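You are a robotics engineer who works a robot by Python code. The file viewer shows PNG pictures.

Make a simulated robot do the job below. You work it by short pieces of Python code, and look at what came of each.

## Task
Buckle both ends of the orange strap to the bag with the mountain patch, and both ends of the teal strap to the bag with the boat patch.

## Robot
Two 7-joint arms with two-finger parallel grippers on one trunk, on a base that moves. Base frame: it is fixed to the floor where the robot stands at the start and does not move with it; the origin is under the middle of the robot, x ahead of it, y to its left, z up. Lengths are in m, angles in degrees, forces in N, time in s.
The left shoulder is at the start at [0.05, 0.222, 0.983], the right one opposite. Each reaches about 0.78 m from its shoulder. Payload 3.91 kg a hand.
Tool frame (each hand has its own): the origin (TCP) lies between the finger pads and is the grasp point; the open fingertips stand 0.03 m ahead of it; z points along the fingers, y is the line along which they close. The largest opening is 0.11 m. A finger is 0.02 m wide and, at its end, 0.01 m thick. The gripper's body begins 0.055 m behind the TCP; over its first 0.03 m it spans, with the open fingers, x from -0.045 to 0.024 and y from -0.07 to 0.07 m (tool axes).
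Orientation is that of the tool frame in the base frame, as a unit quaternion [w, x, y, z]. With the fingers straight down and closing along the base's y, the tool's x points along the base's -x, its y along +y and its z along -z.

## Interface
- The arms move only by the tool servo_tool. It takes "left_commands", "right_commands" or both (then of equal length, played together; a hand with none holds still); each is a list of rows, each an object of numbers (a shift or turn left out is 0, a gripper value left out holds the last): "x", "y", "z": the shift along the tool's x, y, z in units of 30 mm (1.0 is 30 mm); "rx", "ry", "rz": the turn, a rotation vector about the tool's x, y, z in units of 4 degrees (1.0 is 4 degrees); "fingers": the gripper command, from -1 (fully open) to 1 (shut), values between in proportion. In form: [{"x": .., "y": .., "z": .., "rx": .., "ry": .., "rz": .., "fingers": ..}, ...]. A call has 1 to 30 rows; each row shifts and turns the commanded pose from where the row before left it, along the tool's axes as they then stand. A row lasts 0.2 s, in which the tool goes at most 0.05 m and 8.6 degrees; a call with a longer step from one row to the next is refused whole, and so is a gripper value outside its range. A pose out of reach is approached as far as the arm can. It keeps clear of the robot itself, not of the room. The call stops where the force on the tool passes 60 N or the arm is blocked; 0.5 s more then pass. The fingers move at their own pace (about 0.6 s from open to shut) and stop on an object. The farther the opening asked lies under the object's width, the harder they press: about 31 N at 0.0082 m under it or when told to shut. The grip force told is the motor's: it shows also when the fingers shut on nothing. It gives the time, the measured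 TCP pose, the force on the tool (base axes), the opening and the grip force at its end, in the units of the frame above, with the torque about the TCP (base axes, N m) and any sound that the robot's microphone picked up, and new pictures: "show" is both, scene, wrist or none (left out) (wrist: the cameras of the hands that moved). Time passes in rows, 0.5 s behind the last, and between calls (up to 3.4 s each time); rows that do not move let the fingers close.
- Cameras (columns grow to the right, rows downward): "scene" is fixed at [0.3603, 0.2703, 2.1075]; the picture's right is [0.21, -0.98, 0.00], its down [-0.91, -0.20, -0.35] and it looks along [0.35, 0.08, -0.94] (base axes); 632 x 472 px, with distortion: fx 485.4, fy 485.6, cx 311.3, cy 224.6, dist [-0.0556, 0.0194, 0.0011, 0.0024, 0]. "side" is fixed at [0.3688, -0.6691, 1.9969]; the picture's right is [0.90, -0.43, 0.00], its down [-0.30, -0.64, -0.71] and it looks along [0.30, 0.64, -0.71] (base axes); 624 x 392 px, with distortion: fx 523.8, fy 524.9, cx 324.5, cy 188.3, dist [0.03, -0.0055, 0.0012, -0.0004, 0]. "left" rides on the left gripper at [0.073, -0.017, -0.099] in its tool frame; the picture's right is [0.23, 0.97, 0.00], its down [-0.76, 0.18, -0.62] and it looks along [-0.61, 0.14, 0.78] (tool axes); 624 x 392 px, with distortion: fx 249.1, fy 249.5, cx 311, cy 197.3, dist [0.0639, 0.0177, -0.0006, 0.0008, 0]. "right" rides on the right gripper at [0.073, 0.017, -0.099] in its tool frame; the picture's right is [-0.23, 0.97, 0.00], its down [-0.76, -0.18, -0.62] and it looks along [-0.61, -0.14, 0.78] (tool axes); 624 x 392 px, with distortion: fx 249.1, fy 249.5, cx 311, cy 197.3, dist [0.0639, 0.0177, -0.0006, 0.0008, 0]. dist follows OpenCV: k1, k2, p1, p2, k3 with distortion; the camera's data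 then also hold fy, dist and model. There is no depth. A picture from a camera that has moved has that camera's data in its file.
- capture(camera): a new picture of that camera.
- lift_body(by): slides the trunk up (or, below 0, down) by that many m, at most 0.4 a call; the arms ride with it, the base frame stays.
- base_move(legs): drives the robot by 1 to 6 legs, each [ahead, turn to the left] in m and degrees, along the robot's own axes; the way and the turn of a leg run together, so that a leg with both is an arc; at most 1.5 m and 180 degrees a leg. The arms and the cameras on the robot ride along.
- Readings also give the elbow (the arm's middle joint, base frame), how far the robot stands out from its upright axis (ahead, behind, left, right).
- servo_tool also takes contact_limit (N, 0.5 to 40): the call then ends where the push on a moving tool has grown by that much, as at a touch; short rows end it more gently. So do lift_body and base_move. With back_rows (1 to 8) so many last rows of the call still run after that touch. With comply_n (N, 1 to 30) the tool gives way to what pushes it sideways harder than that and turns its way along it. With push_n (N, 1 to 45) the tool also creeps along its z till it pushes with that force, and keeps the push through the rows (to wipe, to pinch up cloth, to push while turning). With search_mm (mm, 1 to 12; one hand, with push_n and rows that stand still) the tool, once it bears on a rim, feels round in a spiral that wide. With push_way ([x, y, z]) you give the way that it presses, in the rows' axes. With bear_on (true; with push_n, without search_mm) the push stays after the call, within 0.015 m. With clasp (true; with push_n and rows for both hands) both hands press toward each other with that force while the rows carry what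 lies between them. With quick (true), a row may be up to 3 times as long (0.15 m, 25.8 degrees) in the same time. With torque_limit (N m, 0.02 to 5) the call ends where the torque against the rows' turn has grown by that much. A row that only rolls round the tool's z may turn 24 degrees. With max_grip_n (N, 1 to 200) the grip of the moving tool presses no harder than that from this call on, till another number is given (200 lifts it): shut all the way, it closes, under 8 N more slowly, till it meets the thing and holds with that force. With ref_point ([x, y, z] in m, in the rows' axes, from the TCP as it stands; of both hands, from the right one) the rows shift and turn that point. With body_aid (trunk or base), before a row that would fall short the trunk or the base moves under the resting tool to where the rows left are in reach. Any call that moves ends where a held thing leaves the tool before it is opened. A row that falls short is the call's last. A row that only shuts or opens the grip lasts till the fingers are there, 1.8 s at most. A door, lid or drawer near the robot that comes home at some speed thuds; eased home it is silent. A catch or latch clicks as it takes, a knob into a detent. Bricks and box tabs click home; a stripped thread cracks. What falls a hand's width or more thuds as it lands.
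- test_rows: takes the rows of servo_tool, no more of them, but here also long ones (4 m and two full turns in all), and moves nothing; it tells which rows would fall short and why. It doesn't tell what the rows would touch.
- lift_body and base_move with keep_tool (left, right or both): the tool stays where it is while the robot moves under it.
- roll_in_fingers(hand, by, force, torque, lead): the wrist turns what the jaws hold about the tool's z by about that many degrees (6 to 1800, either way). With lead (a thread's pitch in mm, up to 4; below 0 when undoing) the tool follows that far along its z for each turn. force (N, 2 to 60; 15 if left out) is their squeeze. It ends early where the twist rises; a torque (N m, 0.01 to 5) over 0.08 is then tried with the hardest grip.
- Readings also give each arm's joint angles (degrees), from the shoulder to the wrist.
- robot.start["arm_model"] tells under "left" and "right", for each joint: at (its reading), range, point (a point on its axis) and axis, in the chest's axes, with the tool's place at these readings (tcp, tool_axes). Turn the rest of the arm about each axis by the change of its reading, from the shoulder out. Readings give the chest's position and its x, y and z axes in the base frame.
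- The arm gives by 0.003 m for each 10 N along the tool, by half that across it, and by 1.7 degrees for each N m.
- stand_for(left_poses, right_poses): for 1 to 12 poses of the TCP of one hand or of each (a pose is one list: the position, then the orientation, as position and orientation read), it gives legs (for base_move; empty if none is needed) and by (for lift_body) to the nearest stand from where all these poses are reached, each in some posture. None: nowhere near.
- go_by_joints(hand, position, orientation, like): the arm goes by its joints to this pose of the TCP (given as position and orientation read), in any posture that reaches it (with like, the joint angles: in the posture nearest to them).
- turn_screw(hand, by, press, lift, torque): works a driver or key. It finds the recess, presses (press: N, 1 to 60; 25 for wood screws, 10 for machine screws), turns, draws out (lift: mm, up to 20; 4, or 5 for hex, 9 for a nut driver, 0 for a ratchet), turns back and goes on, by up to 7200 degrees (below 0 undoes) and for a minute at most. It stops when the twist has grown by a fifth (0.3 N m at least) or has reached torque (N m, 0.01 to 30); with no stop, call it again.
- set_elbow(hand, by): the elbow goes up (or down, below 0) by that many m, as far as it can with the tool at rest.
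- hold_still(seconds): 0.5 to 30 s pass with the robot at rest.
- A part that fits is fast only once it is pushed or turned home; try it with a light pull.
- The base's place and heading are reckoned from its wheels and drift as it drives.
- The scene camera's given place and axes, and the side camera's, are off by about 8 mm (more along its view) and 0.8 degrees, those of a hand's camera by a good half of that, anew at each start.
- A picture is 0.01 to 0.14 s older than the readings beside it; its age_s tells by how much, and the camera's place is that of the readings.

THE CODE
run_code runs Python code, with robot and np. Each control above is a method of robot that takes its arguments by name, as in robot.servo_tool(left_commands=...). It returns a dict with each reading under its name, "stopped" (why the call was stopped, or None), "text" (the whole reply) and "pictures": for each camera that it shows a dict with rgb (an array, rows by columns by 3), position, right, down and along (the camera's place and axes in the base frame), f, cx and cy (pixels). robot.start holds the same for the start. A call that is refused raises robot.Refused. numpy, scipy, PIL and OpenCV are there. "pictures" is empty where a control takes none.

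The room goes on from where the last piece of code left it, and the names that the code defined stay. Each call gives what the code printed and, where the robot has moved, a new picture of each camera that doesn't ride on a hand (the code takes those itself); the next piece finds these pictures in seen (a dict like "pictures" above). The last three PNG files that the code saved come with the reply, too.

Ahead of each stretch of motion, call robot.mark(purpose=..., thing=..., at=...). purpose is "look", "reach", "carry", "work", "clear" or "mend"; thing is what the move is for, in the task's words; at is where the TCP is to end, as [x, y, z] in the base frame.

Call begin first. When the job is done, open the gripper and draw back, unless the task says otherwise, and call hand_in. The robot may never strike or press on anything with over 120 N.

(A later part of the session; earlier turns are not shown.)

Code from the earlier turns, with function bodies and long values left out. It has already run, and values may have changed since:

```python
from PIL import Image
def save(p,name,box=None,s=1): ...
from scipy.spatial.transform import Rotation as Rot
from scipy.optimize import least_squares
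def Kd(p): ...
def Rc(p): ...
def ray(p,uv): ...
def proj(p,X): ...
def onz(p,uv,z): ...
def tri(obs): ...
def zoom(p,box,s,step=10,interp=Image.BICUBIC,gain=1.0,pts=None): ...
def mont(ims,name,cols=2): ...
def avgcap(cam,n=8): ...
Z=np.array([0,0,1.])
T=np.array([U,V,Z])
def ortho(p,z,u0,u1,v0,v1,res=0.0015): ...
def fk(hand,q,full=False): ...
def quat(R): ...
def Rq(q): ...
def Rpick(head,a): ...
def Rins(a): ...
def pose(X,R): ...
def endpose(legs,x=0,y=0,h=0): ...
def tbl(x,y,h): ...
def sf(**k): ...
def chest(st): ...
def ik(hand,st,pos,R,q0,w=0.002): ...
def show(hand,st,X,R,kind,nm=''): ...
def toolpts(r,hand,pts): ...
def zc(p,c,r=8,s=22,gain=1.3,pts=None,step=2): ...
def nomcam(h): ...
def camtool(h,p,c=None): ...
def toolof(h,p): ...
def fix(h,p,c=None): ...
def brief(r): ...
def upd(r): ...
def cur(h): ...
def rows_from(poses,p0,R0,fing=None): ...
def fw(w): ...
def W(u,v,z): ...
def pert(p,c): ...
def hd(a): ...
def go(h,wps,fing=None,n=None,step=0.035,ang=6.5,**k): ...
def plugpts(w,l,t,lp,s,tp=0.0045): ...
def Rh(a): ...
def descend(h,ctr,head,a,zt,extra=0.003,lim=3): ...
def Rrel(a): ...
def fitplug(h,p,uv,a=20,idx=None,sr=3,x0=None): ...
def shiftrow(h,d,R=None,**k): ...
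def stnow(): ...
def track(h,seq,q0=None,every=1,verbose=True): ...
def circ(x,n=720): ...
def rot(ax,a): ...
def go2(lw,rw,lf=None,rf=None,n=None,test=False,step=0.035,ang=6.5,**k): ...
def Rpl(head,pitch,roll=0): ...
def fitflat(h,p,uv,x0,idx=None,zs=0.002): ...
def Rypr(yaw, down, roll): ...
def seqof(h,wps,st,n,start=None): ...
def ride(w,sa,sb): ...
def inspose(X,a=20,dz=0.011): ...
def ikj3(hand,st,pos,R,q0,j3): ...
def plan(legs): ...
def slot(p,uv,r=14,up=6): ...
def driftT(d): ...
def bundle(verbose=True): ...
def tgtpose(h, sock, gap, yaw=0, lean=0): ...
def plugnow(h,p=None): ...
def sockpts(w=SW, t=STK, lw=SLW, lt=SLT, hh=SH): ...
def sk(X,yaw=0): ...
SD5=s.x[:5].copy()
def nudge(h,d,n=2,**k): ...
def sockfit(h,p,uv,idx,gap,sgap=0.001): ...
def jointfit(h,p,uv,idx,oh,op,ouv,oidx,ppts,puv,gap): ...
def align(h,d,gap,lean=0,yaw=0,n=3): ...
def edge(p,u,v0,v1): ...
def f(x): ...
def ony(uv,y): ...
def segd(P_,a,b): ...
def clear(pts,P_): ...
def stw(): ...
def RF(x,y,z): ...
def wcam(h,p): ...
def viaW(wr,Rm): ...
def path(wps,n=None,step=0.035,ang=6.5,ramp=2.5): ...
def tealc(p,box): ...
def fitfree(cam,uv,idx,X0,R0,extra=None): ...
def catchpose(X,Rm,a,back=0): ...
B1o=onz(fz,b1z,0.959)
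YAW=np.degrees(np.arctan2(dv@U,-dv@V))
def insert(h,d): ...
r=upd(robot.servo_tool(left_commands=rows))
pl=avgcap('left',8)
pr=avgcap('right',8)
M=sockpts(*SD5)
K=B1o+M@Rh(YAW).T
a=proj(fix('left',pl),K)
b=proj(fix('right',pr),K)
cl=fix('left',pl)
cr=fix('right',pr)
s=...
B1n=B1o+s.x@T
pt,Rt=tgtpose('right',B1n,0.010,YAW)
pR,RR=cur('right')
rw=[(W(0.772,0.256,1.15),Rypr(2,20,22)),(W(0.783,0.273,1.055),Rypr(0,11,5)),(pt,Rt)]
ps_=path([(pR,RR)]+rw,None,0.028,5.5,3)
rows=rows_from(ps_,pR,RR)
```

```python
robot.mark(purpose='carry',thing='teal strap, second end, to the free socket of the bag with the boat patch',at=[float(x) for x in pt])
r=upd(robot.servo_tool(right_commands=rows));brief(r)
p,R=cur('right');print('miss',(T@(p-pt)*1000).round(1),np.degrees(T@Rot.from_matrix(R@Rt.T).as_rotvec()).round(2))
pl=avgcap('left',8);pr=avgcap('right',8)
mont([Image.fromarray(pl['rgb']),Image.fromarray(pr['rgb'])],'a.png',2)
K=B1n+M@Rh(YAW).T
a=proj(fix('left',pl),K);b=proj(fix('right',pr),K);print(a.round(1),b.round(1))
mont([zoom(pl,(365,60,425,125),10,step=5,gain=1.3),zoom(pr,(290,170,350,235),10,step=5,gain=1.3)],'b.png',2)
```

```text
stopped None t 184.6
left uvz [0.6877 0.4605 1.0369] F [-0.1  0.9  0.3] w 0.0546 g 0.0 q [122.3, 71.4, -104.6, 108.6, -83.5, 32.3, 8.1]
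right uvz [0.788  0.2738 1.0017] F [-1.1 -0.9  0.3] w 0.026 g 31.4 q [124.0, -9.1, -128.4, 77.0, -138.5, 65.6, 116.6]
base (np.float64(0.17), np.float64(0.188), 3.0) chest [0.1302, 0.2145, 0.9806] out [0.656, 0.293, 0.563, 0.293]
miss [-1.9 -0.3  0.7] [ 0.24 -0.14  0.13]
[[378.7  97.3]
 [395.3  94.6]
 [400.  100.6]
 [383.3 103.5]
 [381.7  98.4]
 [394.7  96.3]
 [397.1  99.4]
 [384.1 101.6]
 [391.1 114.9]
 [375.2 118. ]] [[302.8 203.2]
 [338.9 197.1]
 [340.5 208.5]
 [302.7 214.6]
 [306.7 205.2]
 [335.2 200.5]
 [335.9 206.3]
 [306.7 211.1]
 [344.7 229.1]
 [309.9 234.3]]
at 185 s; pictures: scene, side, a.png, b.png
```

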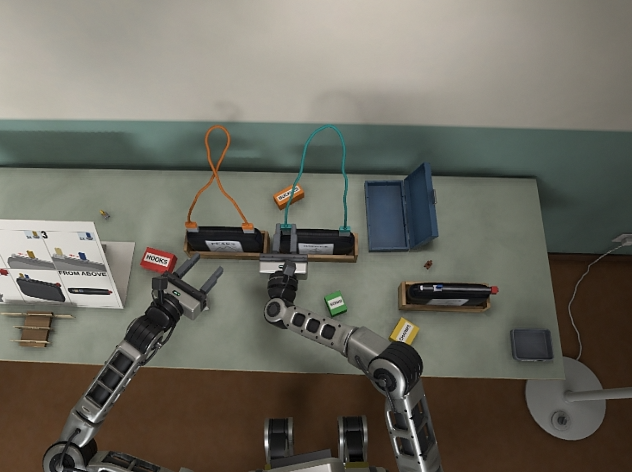

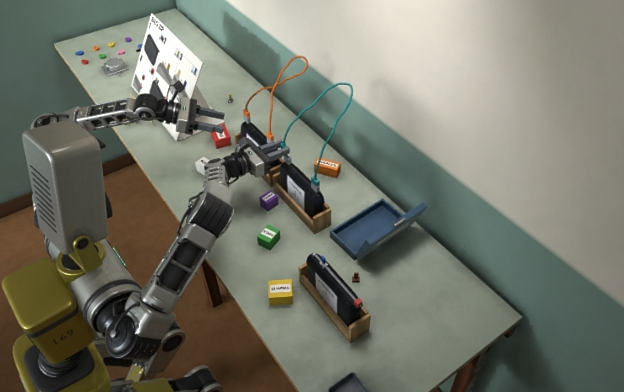

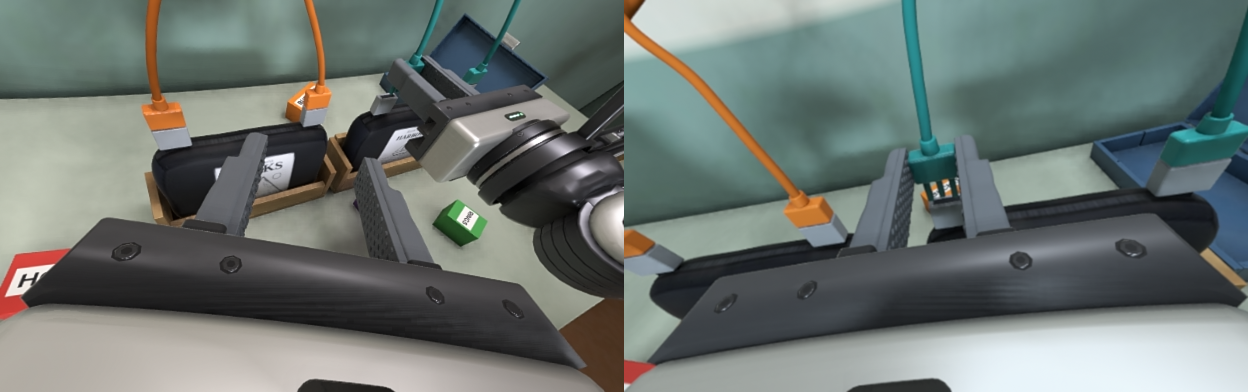

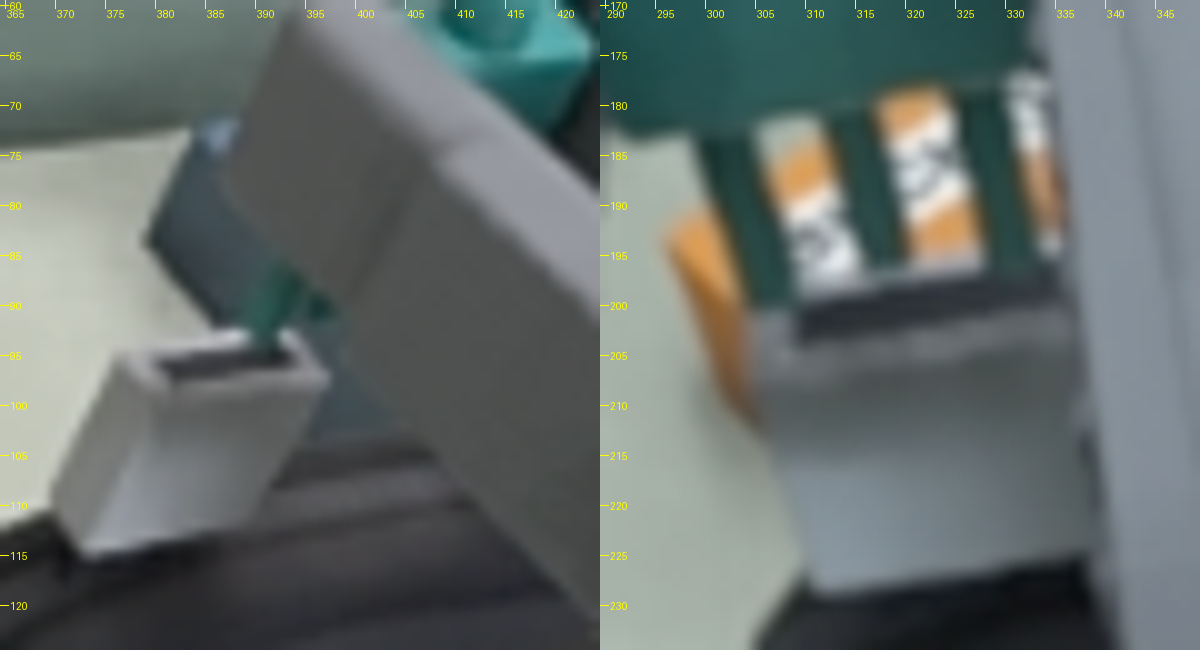

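```python
pl=avgcap('left',16);pr=avgcap('right',16)
tip,Rp_=plugnow('right',pr)
pp_=np.array([tip+Rp_[:,1]*y for y in(-0.0075,0,0.0075)])
print(proj(fix('right',pr),pp_).round(1),proj(fix('left',pl),pp_).round(1))
mont([zoom(pl,(364,80,404,120),18,step=2,gain=1.5),zoom(pr,(300,190,342,232),17,step=2,gain=1.7)],'b.png',2)
```

```text
[[307.  198.3]
 [318.3 196.4]
 [329.8 194.4]] [[389.8  92.9]
 [394.8  92.1]
 [399.7  91.4]]
at 185 s; pictures: b.png
```

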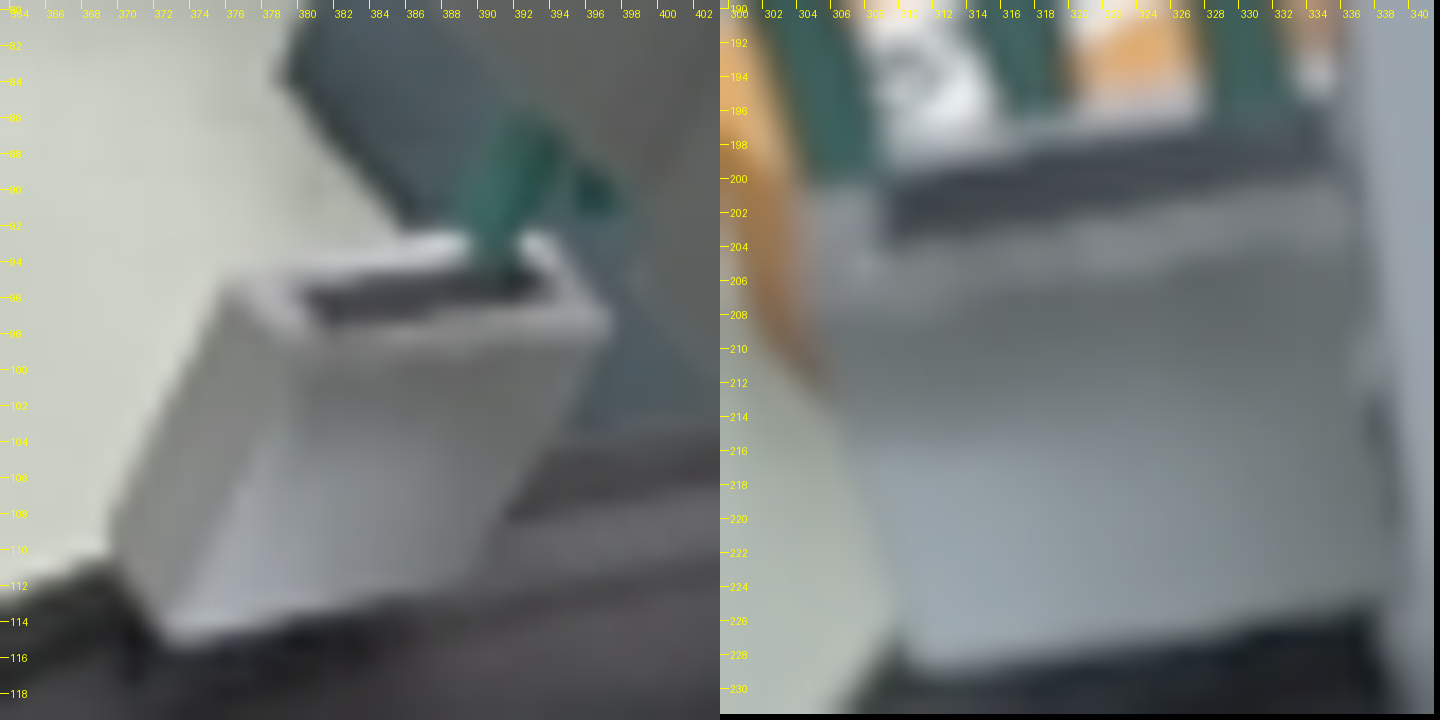

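```python
uvR=np.array([[310.7,229.3],[308.9,204.2],[308.7,200.0],[304.8,208.3]]);iR=[9,7,4,3]
uvL=np.array([[375.6,95.0],[393.2,92.2],[397.8,97.6],[380.0,100.0],[372.8,115.5],[389.0,112.3],[380.9,98.0],[379.3,95.6],[394.2,96.3]]);iL=[0,1,2,3,9,8,7,4,6]
d1=sockfit('right',pr,uvR,iR,0.011)
for pt_ in ([0,-0.0078,0],[0,-0.0078,0.001]):
    d=jointfit('right',pr,uvR,iR,'left',pl,uvL,iL,[pt_],np.array([[390.7,94.0]]),0.011)
# left camera alone: shift of the socket since the last look
cl=fix('left',pl)
s=least_squares(lambda x:np.r_[(proj(cl,B1n+x[:3]@T+M[iL]@(Rh(YAW)@rot([0,1,0],x[3])).T)-uvL).ravel(),x[2]/0.0003],[0,0,0,0],x_scale=[.001]*3+[1]);print(s.x[:3]*1000,s.x[3],s.fun.std(), T@(B1n+s.x[:3]@T-tip)*1000)
```

```text
socket-tip mm [  6.6  -1.2 -10.3] yaw -0.6 rms 0.54 plug axis [ 0.001  0.005 -1.   ] plug y [-0.006 -1.    -0.005]
socket-tip mm [  8.8  -0.8 -12.5] +- [0.6 0.2 0.6] yaw -1.3 lean 2.8 cam [ 0.8 -0.1 -0.7] rms 0.99 axis [ 0.001  0.005 -1.   ] [-0.006 -1.    -0.005]
socket-tip mm [  8.6  -0.8 -12.3] +- [0.6 0.2 0.6] yaw -1.3 lean 2.7 cam [ 0.7 -0.3 -0.7] rms 0.93 axis [ 0.001  0.005 -1.   ] [-0.006 -1.    -0.005]
[5.38577867 0.7019377  0.00641744] 2.6136228236225065 0.3555635337377022 [  7.02583253   0.89624995 -10.61610713]
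at 185 s; pictures: none, as the robot has not moved
```

```python
d=np.array([7.6,-0.8,-11.3])/1000@T
robot.mark(purpose='carry',thing='teal strap, second end, into the free socket of the bag with the boat patch',at=[float(x) for x in cur('right')[0]+d+0.0025*Z])
align('right',d,0.0025,lean=2.3,yaw=-0.4)
pl=avgcap('left',16);pr=avgcap('right',16)
tip,Rp_=plugnow('right',pr)
pp_=np.array([tip+Rp_[:,1]*y for y in(-0.0078,0,0.0078)])
print(proj(fix('right',pr),pp_).round(1),proj(fix('left',pl),pp_).round(1))
mont([zoom(pl,(364,80,404,120),18,step=2,gain=1.5),zoom(pr,(298,186,342,230),16,step=2,gain=1.7)],'b.png',2)
```

```text
stopped None t 186.2
left uvz [0.6877 0.4604 1.037 ] F [ 0.1 -1.  -0.5] w 0.0546 g 0.1 q [122.3, 71.4, -104.6, 108.6, -83.5, 32.3, 8.1]
right uvz [0.7978 0.2731 0.9936] F [-0.7  0.7 -0.1] w 0.026 g 30.8 q [121.7, -8.4, -126.9, 74.3, -137.4, 64.4, 113.2]
base (np.float64(0.17), np.float64(0.188), 3.0) chest [0.1297, 0.2138, 0.9797] out [0.665, 0.293, 0.563, 0.293]
[[306.6 198.3]
 [318.3 196.4]
 [330.2 194.3]] [[382.5  94.1]
 [387.6  93.3]
 [392.7  92.6]]
at 187 s; pictures: scene, side, b.png
```

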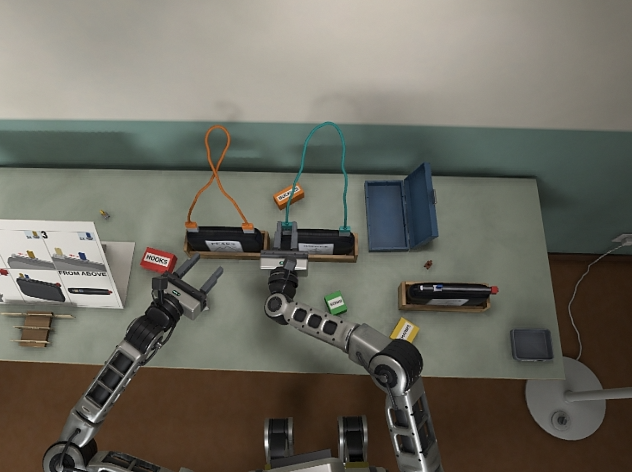

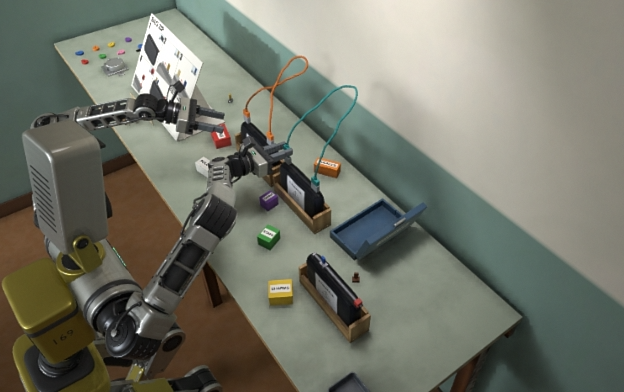

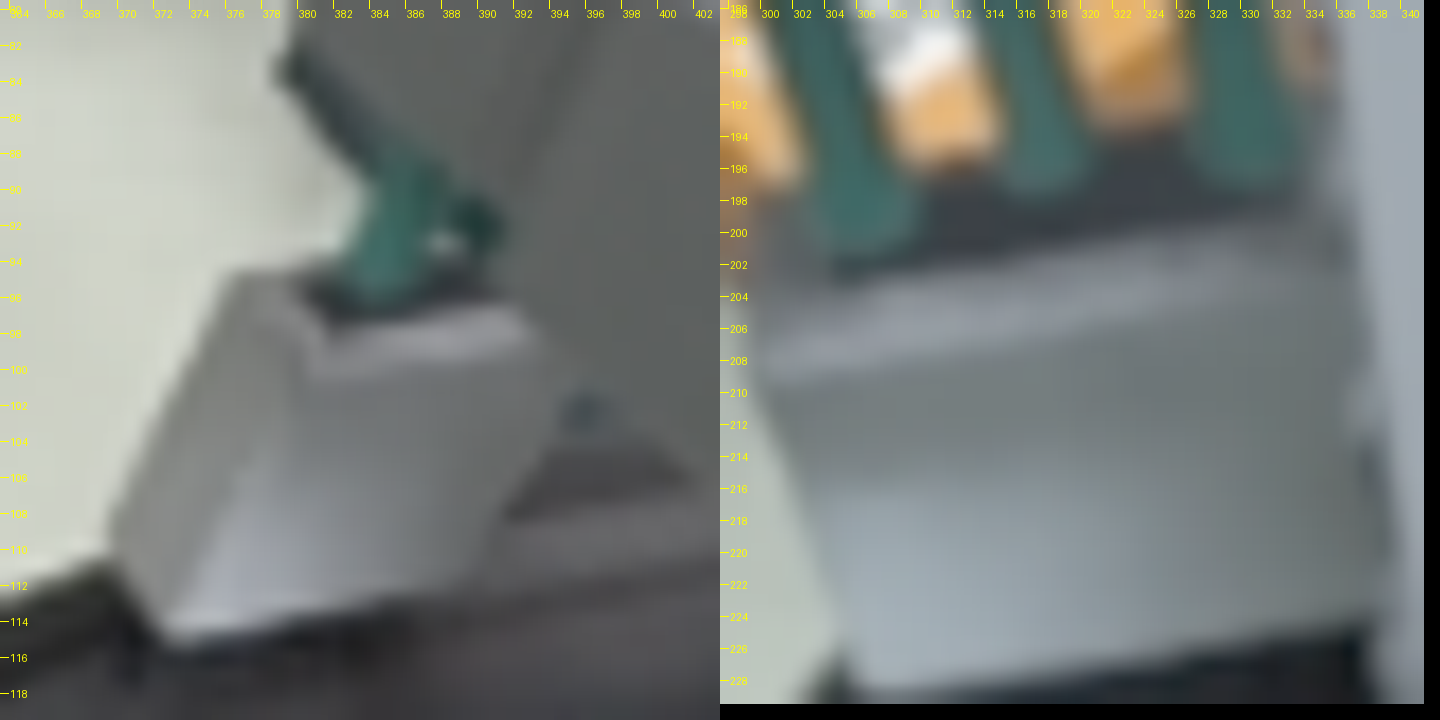

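```python
uvR=np.array([[305.7,228.9],[304.2,203.8],[299.8,209.3]]);iR=[9,7,3]
uvL[3]=[380.4,100.4]
d1=sockfit('right',pr,uvR,iR,0.003)
for pt_,px in (([0,-0.0078,0],[384.0,95.3]),([0,-0.0075,0.001],[384.2,95.5])):
    d=jointfit('right',pr,uvR,iR,'left',pl,uvL,iL,[pt_],np.array([px]),0.003)
print(T@(B1n+s.x[:3]@T-tip)*1000)
```

```text
socket-tip mm [ 0.1  0.6 -2.7] yaw -0.5 rms 0.74 plug axis [-0.04   0.006 -0.999] plug y [-0.014 -1.    -0.005]
socket-tip mm [ 0.6  0.7 -3.3] +- [0.5 0.2 0.6] yaw -1.0 lean 1.4 cam [ 1.7  0.7 -0.4] rms 1.14 axis [-0.04   0.006 -0.999] [-0.014 -1.    -0.005]
socket-tip mm [ 0.4  0.6 -3. ] +- [0.5 0.2 0.6] yaw -1.0 lean 1.4 cam [ 1.6  0.4 -0.2] rms 1.13 axis [-0.04   0.006 -0.999] [-0.014 -1.    -0.005]
[-1.43758869  1.07626897 -2.42096269]
at 187 s; pictures: none, as the robot has not moved
```

```python
d=np.array([0.2,0.6,-2.9])/1000@T
ax=plugnow('right')[1][:,0]
robot.mark(purpose='work',thing='teal strap, second end: press the buckle home in the bag with the boat patch',at=[float(x) for x in cur('right')[0]+d+0.017*ax])
r,p0=insert('right',d)
pl=avgcap('left',6);pr=avgcap('right',6)
mont([zoom(pl,(340,50,440,150),6,gain=1.4),zoom(pr,(265,125,385,245),5,gain=1.4)],'b.png',2)
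```

```text
entered mm 9.0 None [0.6, -0.1, 4.2]
stopped None t 190.7
left uvz [0.6855 0.4604 1.037 ] F [0.3 0.6 0.5] w 0.0546 g 0.0 q [122.2, 71.4, -104.6, 108.6, -83.6, 32.2, 8.1]
right uvz [0.7955 0.2736 0.9733] F [-0.5  1.8 22.5] w 0.026 g 31.2 q [118.6, -9.4, -128.5, 74.8, -142.5, 66.8, 117.8]
base (np.float64(0.17), np.float64(0.188), 3.0) chest [0.128, 0.2132, 0.981] out [0.664, 0.293, 0.563, 0.293]
heard snap
depth mm 18.5
at 191 s; pictures: scene, side, b.png
```

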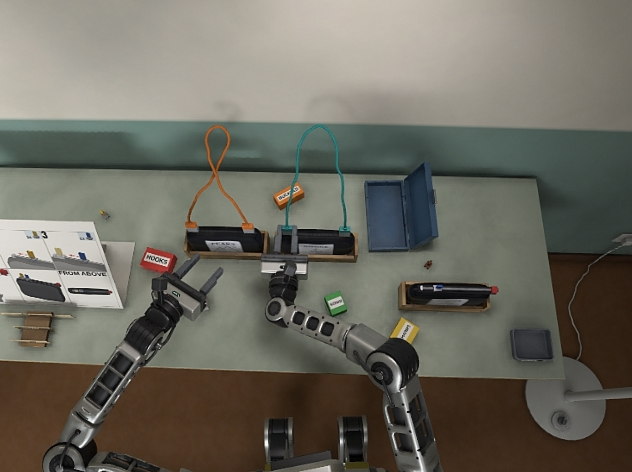

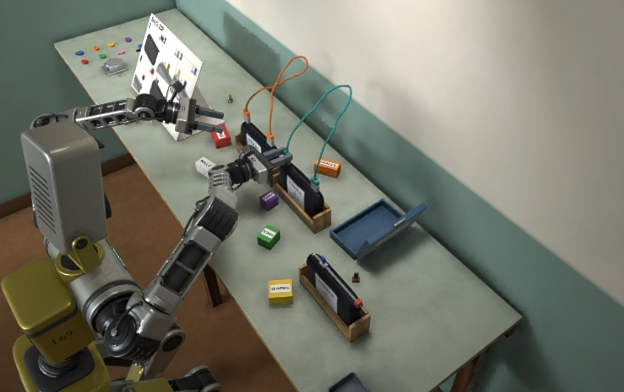

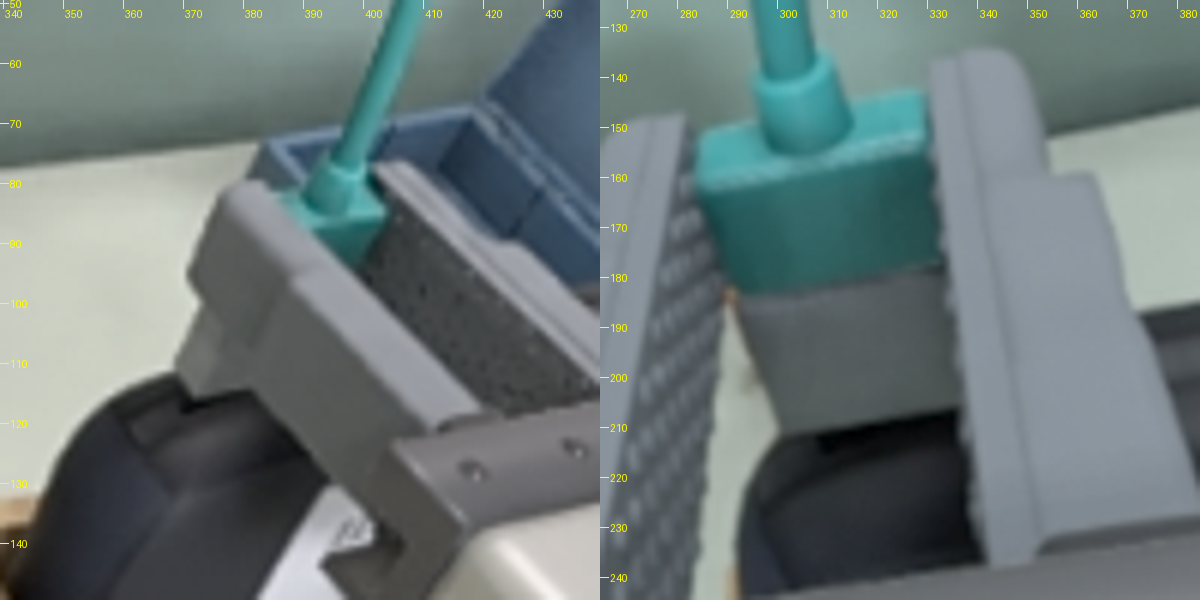

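```python
p0,R0=cur('right');ax=plugnow('right')[1][:,0]
pre=avgcap('right',4)
robot.mark(purpose='work',thing='teal strap, second end: light pull to try the buckle',at=[float(x) for x in p0-0.003*ax])
r=upd(robot.servo_tool(right_commands=[shiftrow('right',-s_*ax/1000,R0) for s_ in (5.5,5,4,2.5,1.5)]));brief(r)
print((T@(cur('right')[0]-p0)*1000).round(1))
post=avgcap('right',4)
mont([zoom(pre,(265,125,385,245),5,gain=1.4),zoom(post,(265,125,385,245),5,gain=1.4)],'a.png',2)
```

```text
stopped None t 192.2
left uvz [0.688  0.4596 1.037 ] F [-0.3 -0.7  0.2] w 0.0546 g 0.1 q [122.3, 71.4, -104.6, 108.6, -83.5, 32.3, 8.1]
right uvz [0.7961 0.2751 0.9765] F [ 1.6 -0.7 -1.2] w 0.026 g 30.9 q [119.4, -8.8, -127.1, 74.6, -139.8, 65.6, 115.0]
base (np.float64(0.17), np.float64(0.188), 3.0) chest [0.1311, 0.2152, 0.9807] out [0.665, 0.293, 0.563, 0.293]
[ 1.2 -0.2  2.4]
at 192 s; pictures: scene, side, a.png
```

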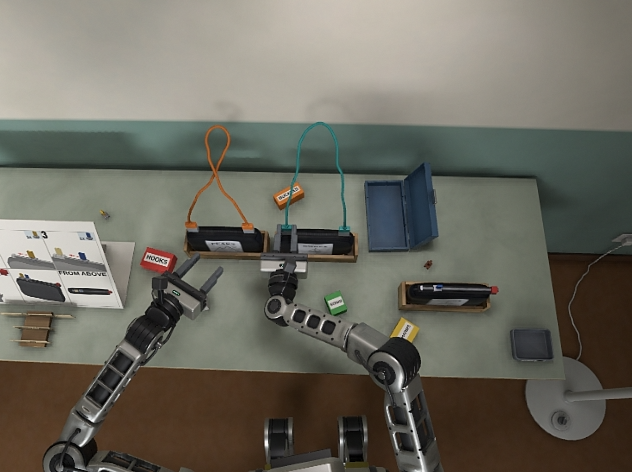

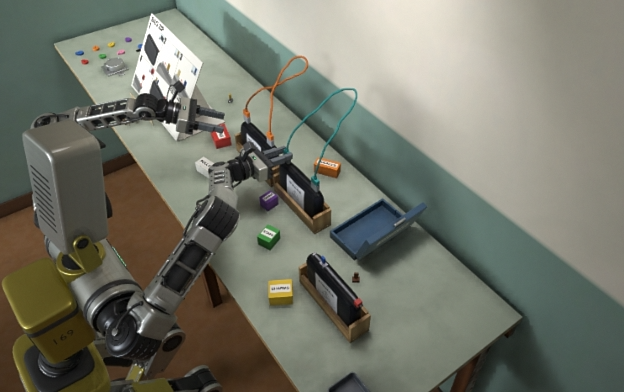

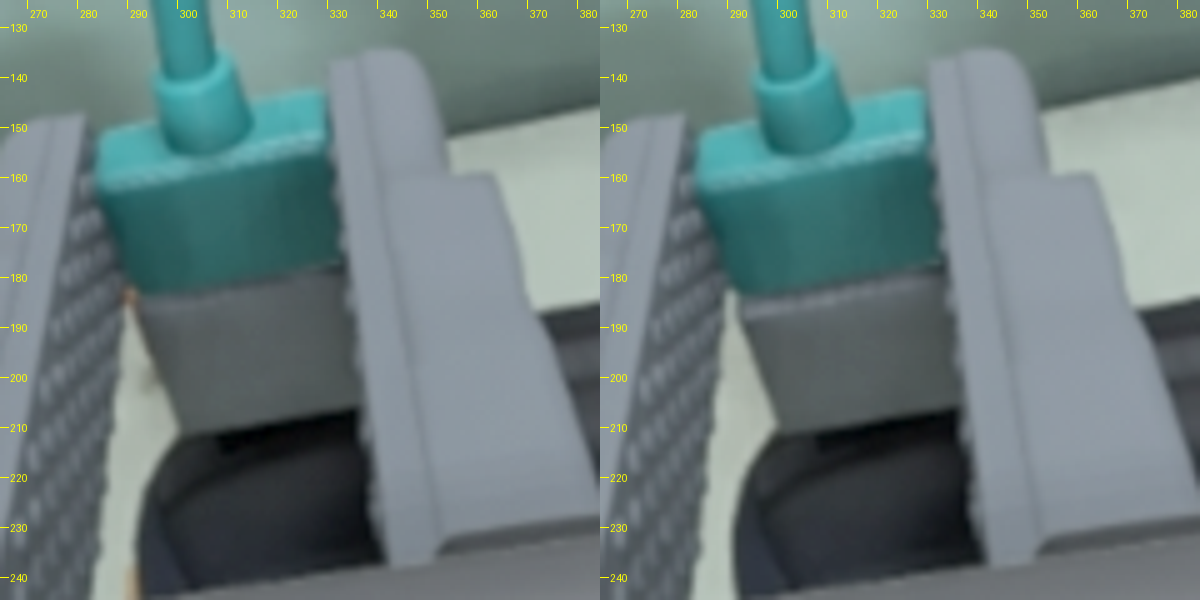

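```python
pR,RR=cur('right');pL,RL=cur('left')
pa=pR+0.003*ax
rwps=[(pa,RR),(pa-0.025*RR[:,2],RR),(pa-0.058*RR[:,2],RR),(W(0.685,0.225,1.025),Rypr(4,14,0)),(W(0.655,0.14,1.075),Rypr(10,22,0))]
psR=path(rwps,None,0.03,6,3);n=len(psR)
psL=path([(pL,RL),(W(0.635,0.465,1.08),Rypr(-24,22,0))],n,0.03,6,3)
fR=[None]*3+list(np.linspace(fw(0.07),-1,3))+[None]*(n-6)
rowsR=[shiftrow('right',0.003*ax,RR),dict(fingers=float(fw(0.055))),dict(x=0.0)]+rows_from(psR,pa,RR,fR)
rowsL=[dict(x=0.0)]*3+rows_from(psL,pL,RL,[None]*3+[-1]*(n-3))
print(np.array([T@p for p,_ in psR]).round(3))
print(robot.test_rows(left_commands=rowsL,right_commands=rowsR)['text'])
st=stnow()
_=track('right',[(st,p,R) for p,R in psR],every=3);_=track('left',[(st,p,R) for p,R in psL],every=4)
```

```text
[[0.788 0.274 0.974]
 [0.769 0.275 0.976]
 [0.742 0.275 0.979]
 [0.721 0.269 0.989]
 [0.702 0.251 1.005]
 [0.688 0.23  1.021]
 [0.677 0.21  1.035]
 [0.667 0.189 1.049]
 [0.66  0.165 1.062]
 [0.656 0.149 1.071]
 [0.655 0.14  1.075]]
every row is in reach
right [0.17 0.19 3.   0.98] e0.000 [ 120.   -8. -127.   78. -140.   68.  117.] elb [0.49 0.04 1.12] wr [0.6  0.28 1.  ]
right [0.17 0.19 3.   0.98] e0.000 [ 128.   -4. -122.   95. -136.   75.  119.] elb [0.47 0.02 1.15] wr [0.53 0.27 1.02]
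right [0.17 0.19 3.   0.98] e0.000 [ 139.   12. -118.  112. -128.   70.  112.] elb [ 0.43 -0.07  1.2 ] wr [0.49 0.19 1.09]
right [0.17 0.19 3.   0.98] e0.000 [ 146.   29. -116.  119. -118.   62.   96.] elb [ 0.4  -0.15  1.2 ] wr [0.48 0.12 1.14]
right [0.17 0.19 3.   0.98] e0.000 [ 147.   31. -116.  119. -116.   61.   93.] elb [ 0.39 -0.16  1.2 ] wr [0.48 0.11 1.15]
left [0.17 0.19 3.   0.98] e0.000 [ 123.   72. -105.  109.  -85.   33.   10.] elb [0.29 0.69 1.04] wr [0.53 0.55 1.1 ]
left [0.17 0.19 3.   0.98] e0.000 [ 127.   74. -104.  113.  -88.   38.   16.] elb [0.28 0.7  1.04] wr [0.51 0.54 1.12]
left [0.17 0.19 3.   0.98] e0.000 [ 131.   76. -102.  117.  -89.   45.   22.] elb [0.27 0.7  1.04] wr [0.48 0.54 1.15]
left [0.17 0.19 3.   0.98] e0.000 [ 132.   76. -101.  117.  -89.   47.   23.] elb [0.26 0.7  1.04] wr [0.47 0.54 1.15]
at 192 s; pictures: scene, side
```

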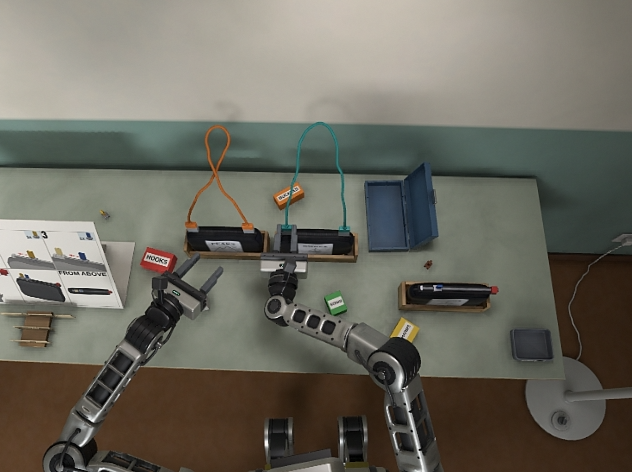

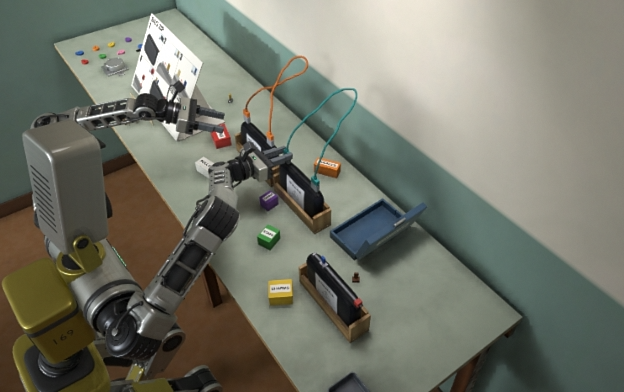

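```python
robot.mark(purpose='clear',thing='teal strap and the bags',at=[float(x) for x in psR[-1][0]])
r=upd(robot.servo_tool(left_commands=rowsL,right_commands=rowsR));brief(r)
pl=avgcap('left',8);pr=avgcap('right',8)
mont([zoom(pl,(100,20,560,240),3,step=50,gain=1.3),zoom(pr,(80,20,540,240),3,step=50,gain=1.3)],'a.png',1)
```

```text
stopped None t 195.6
left uvz [0.6348 0.4649 1.0804] F [-0.1 -0.1  0.1] w 0.1098 g 0.1 q [132.8, 75.8, -102.2, 116.5, -88.5, 46.5, 22.2]
right uvz [0.654  0.1413 1.0755] F [-0.2 -0.2 -0.2] w 0.11 g 0.2 q [147.9, 29.3, -117.4, 118.2, -115.3, 60.5, 93.5]
base (np.float64(0.17), np.float64(0.188), 3.0) chest [0.1303, 0.2144, 0.9788] out [0.538, 0.293, 0.57, 0.42]
at 196 s; pictures: scene, side, a.png
```

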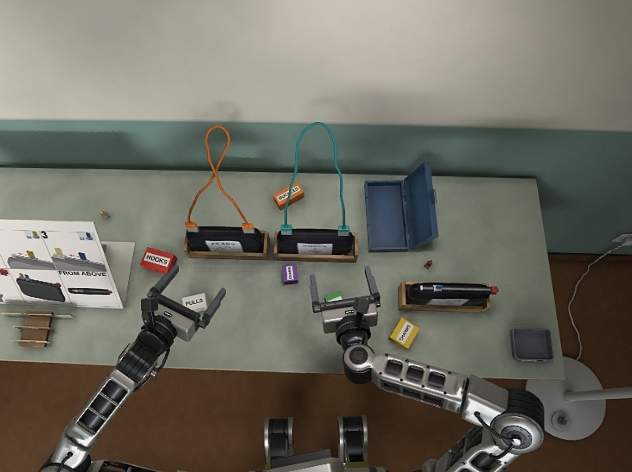

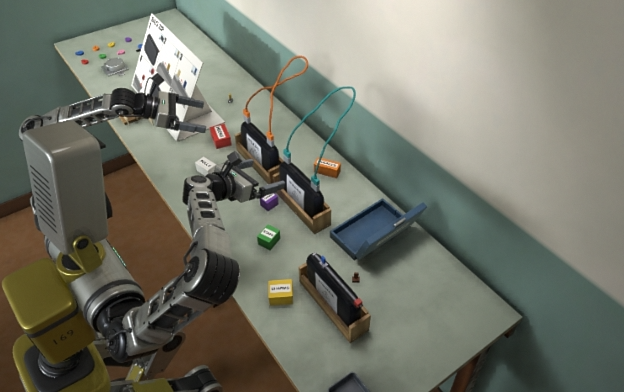

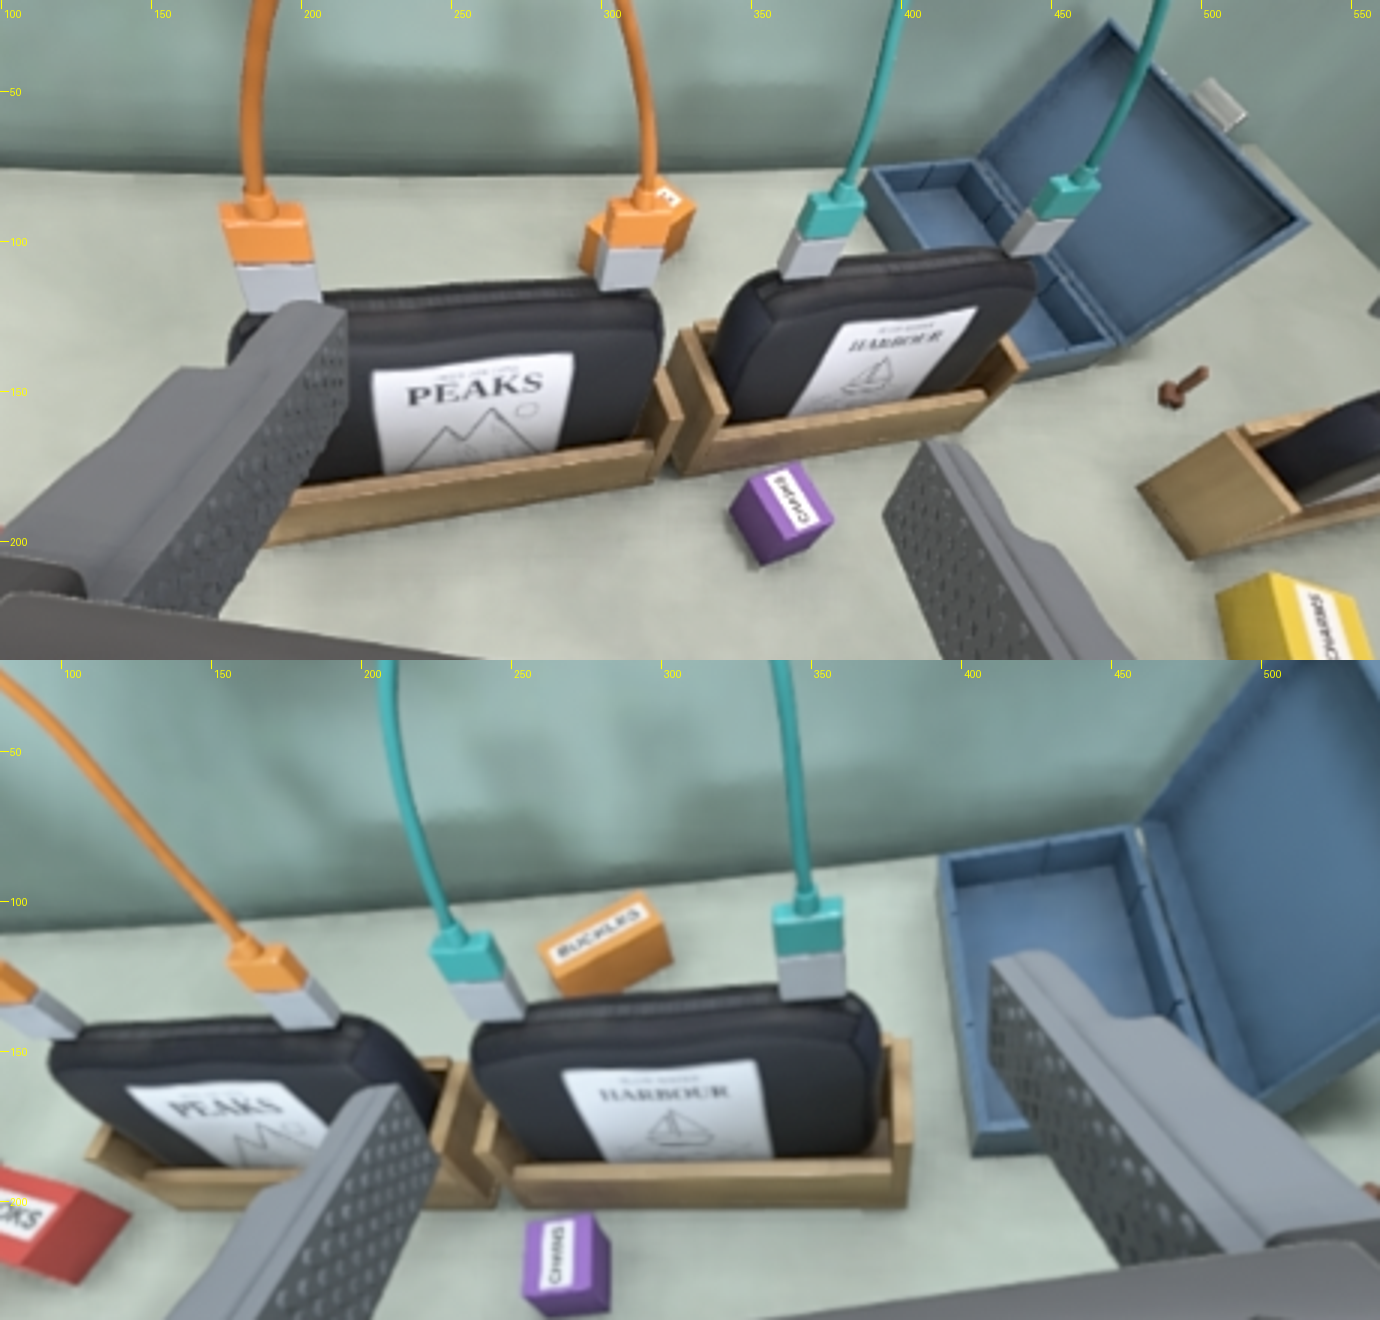

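```python
s0=robot.start['pictures']
pc=avgcap('scene',6);ps=avgcap('side',6)
mont([zoom(s0['scene'],(0,110,632,400),2,step=50),zoom(pc,(0,110,632,400),2,step=50)],'a.png',1)
mont([zoom(s0['side'],(40,0,540,392),2,step=50),zoom(ps,(40,0,540,392),2,step=50)],'b.png',2)
```

```text
at 196 s; pictures: a.png, b.png
```

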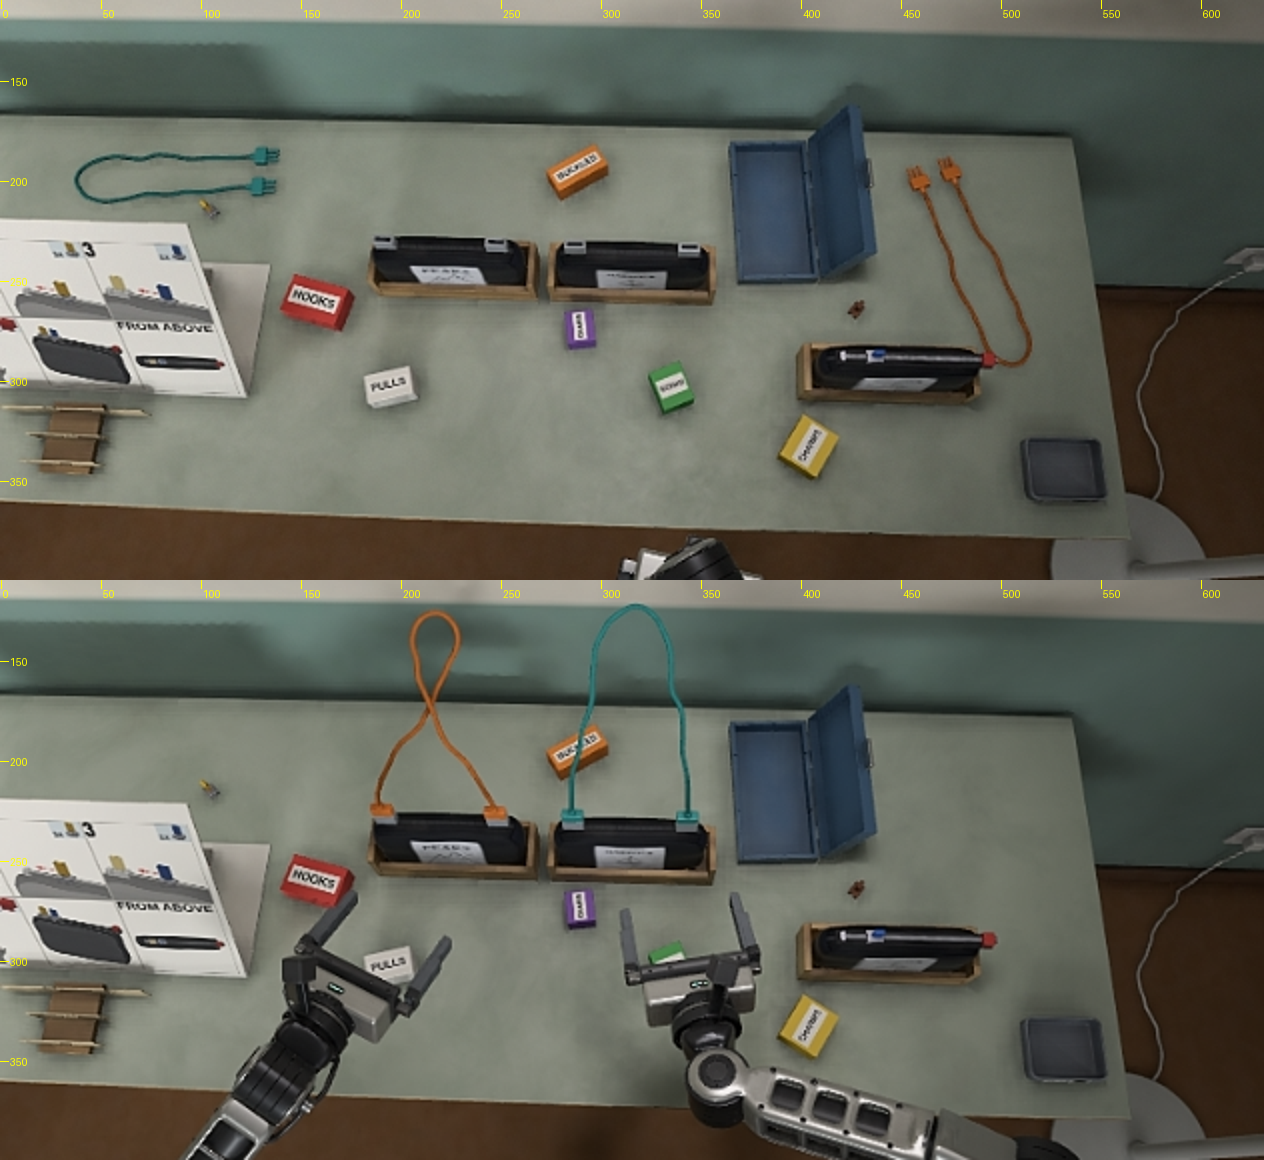

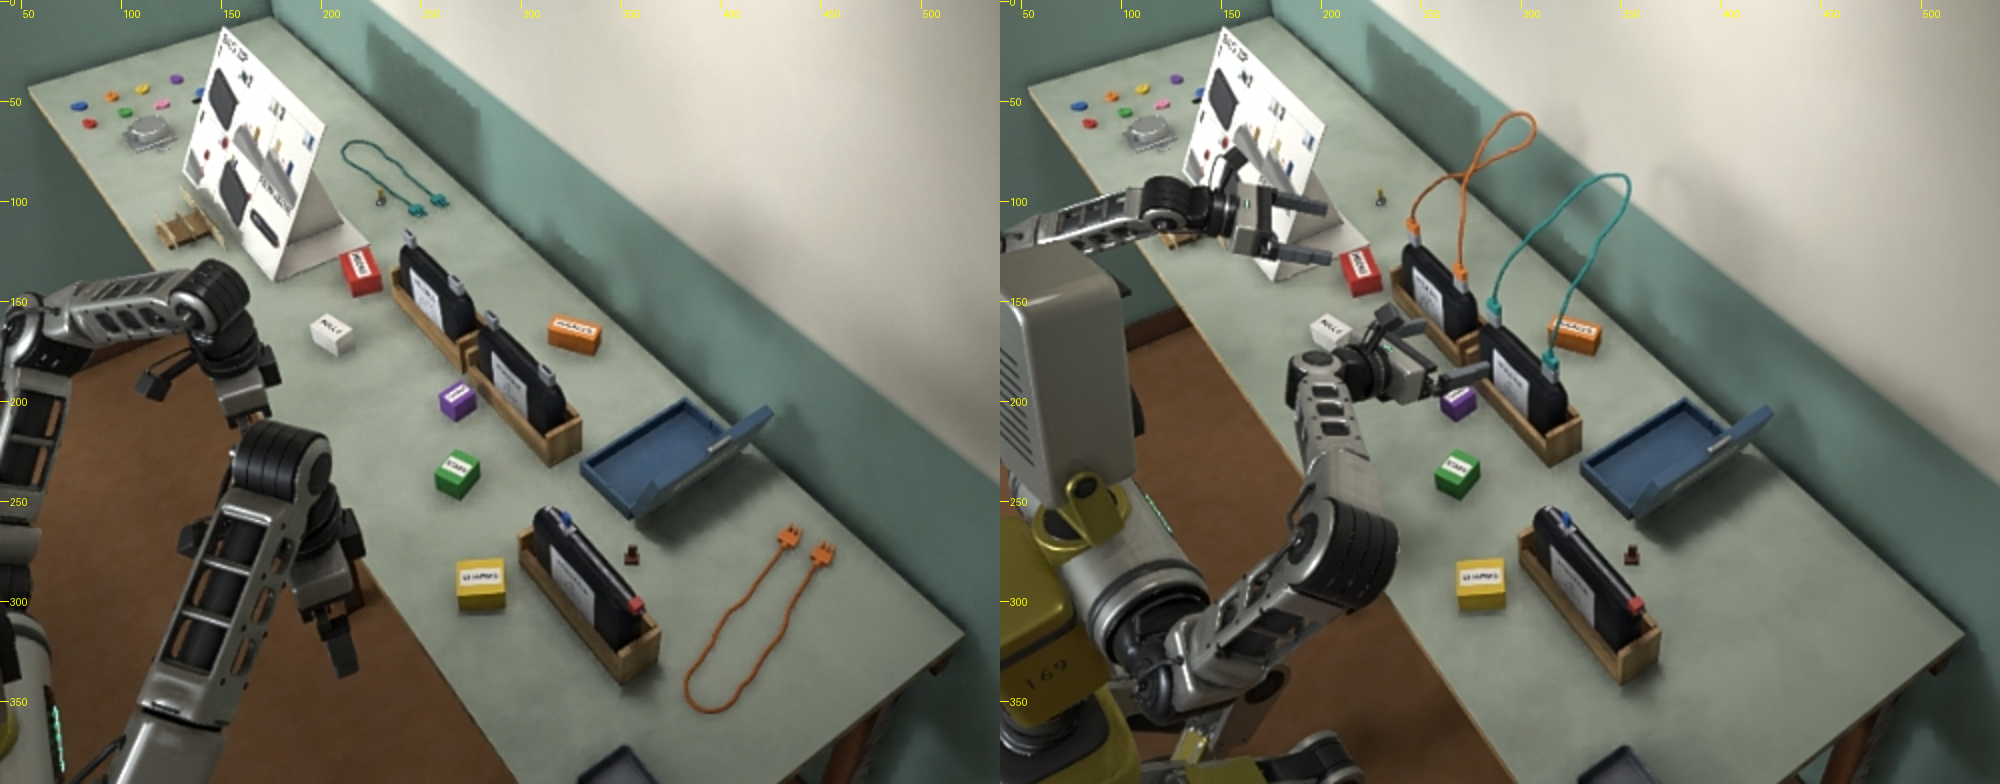

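Request:
hand_in()

```text
Handed in.
```

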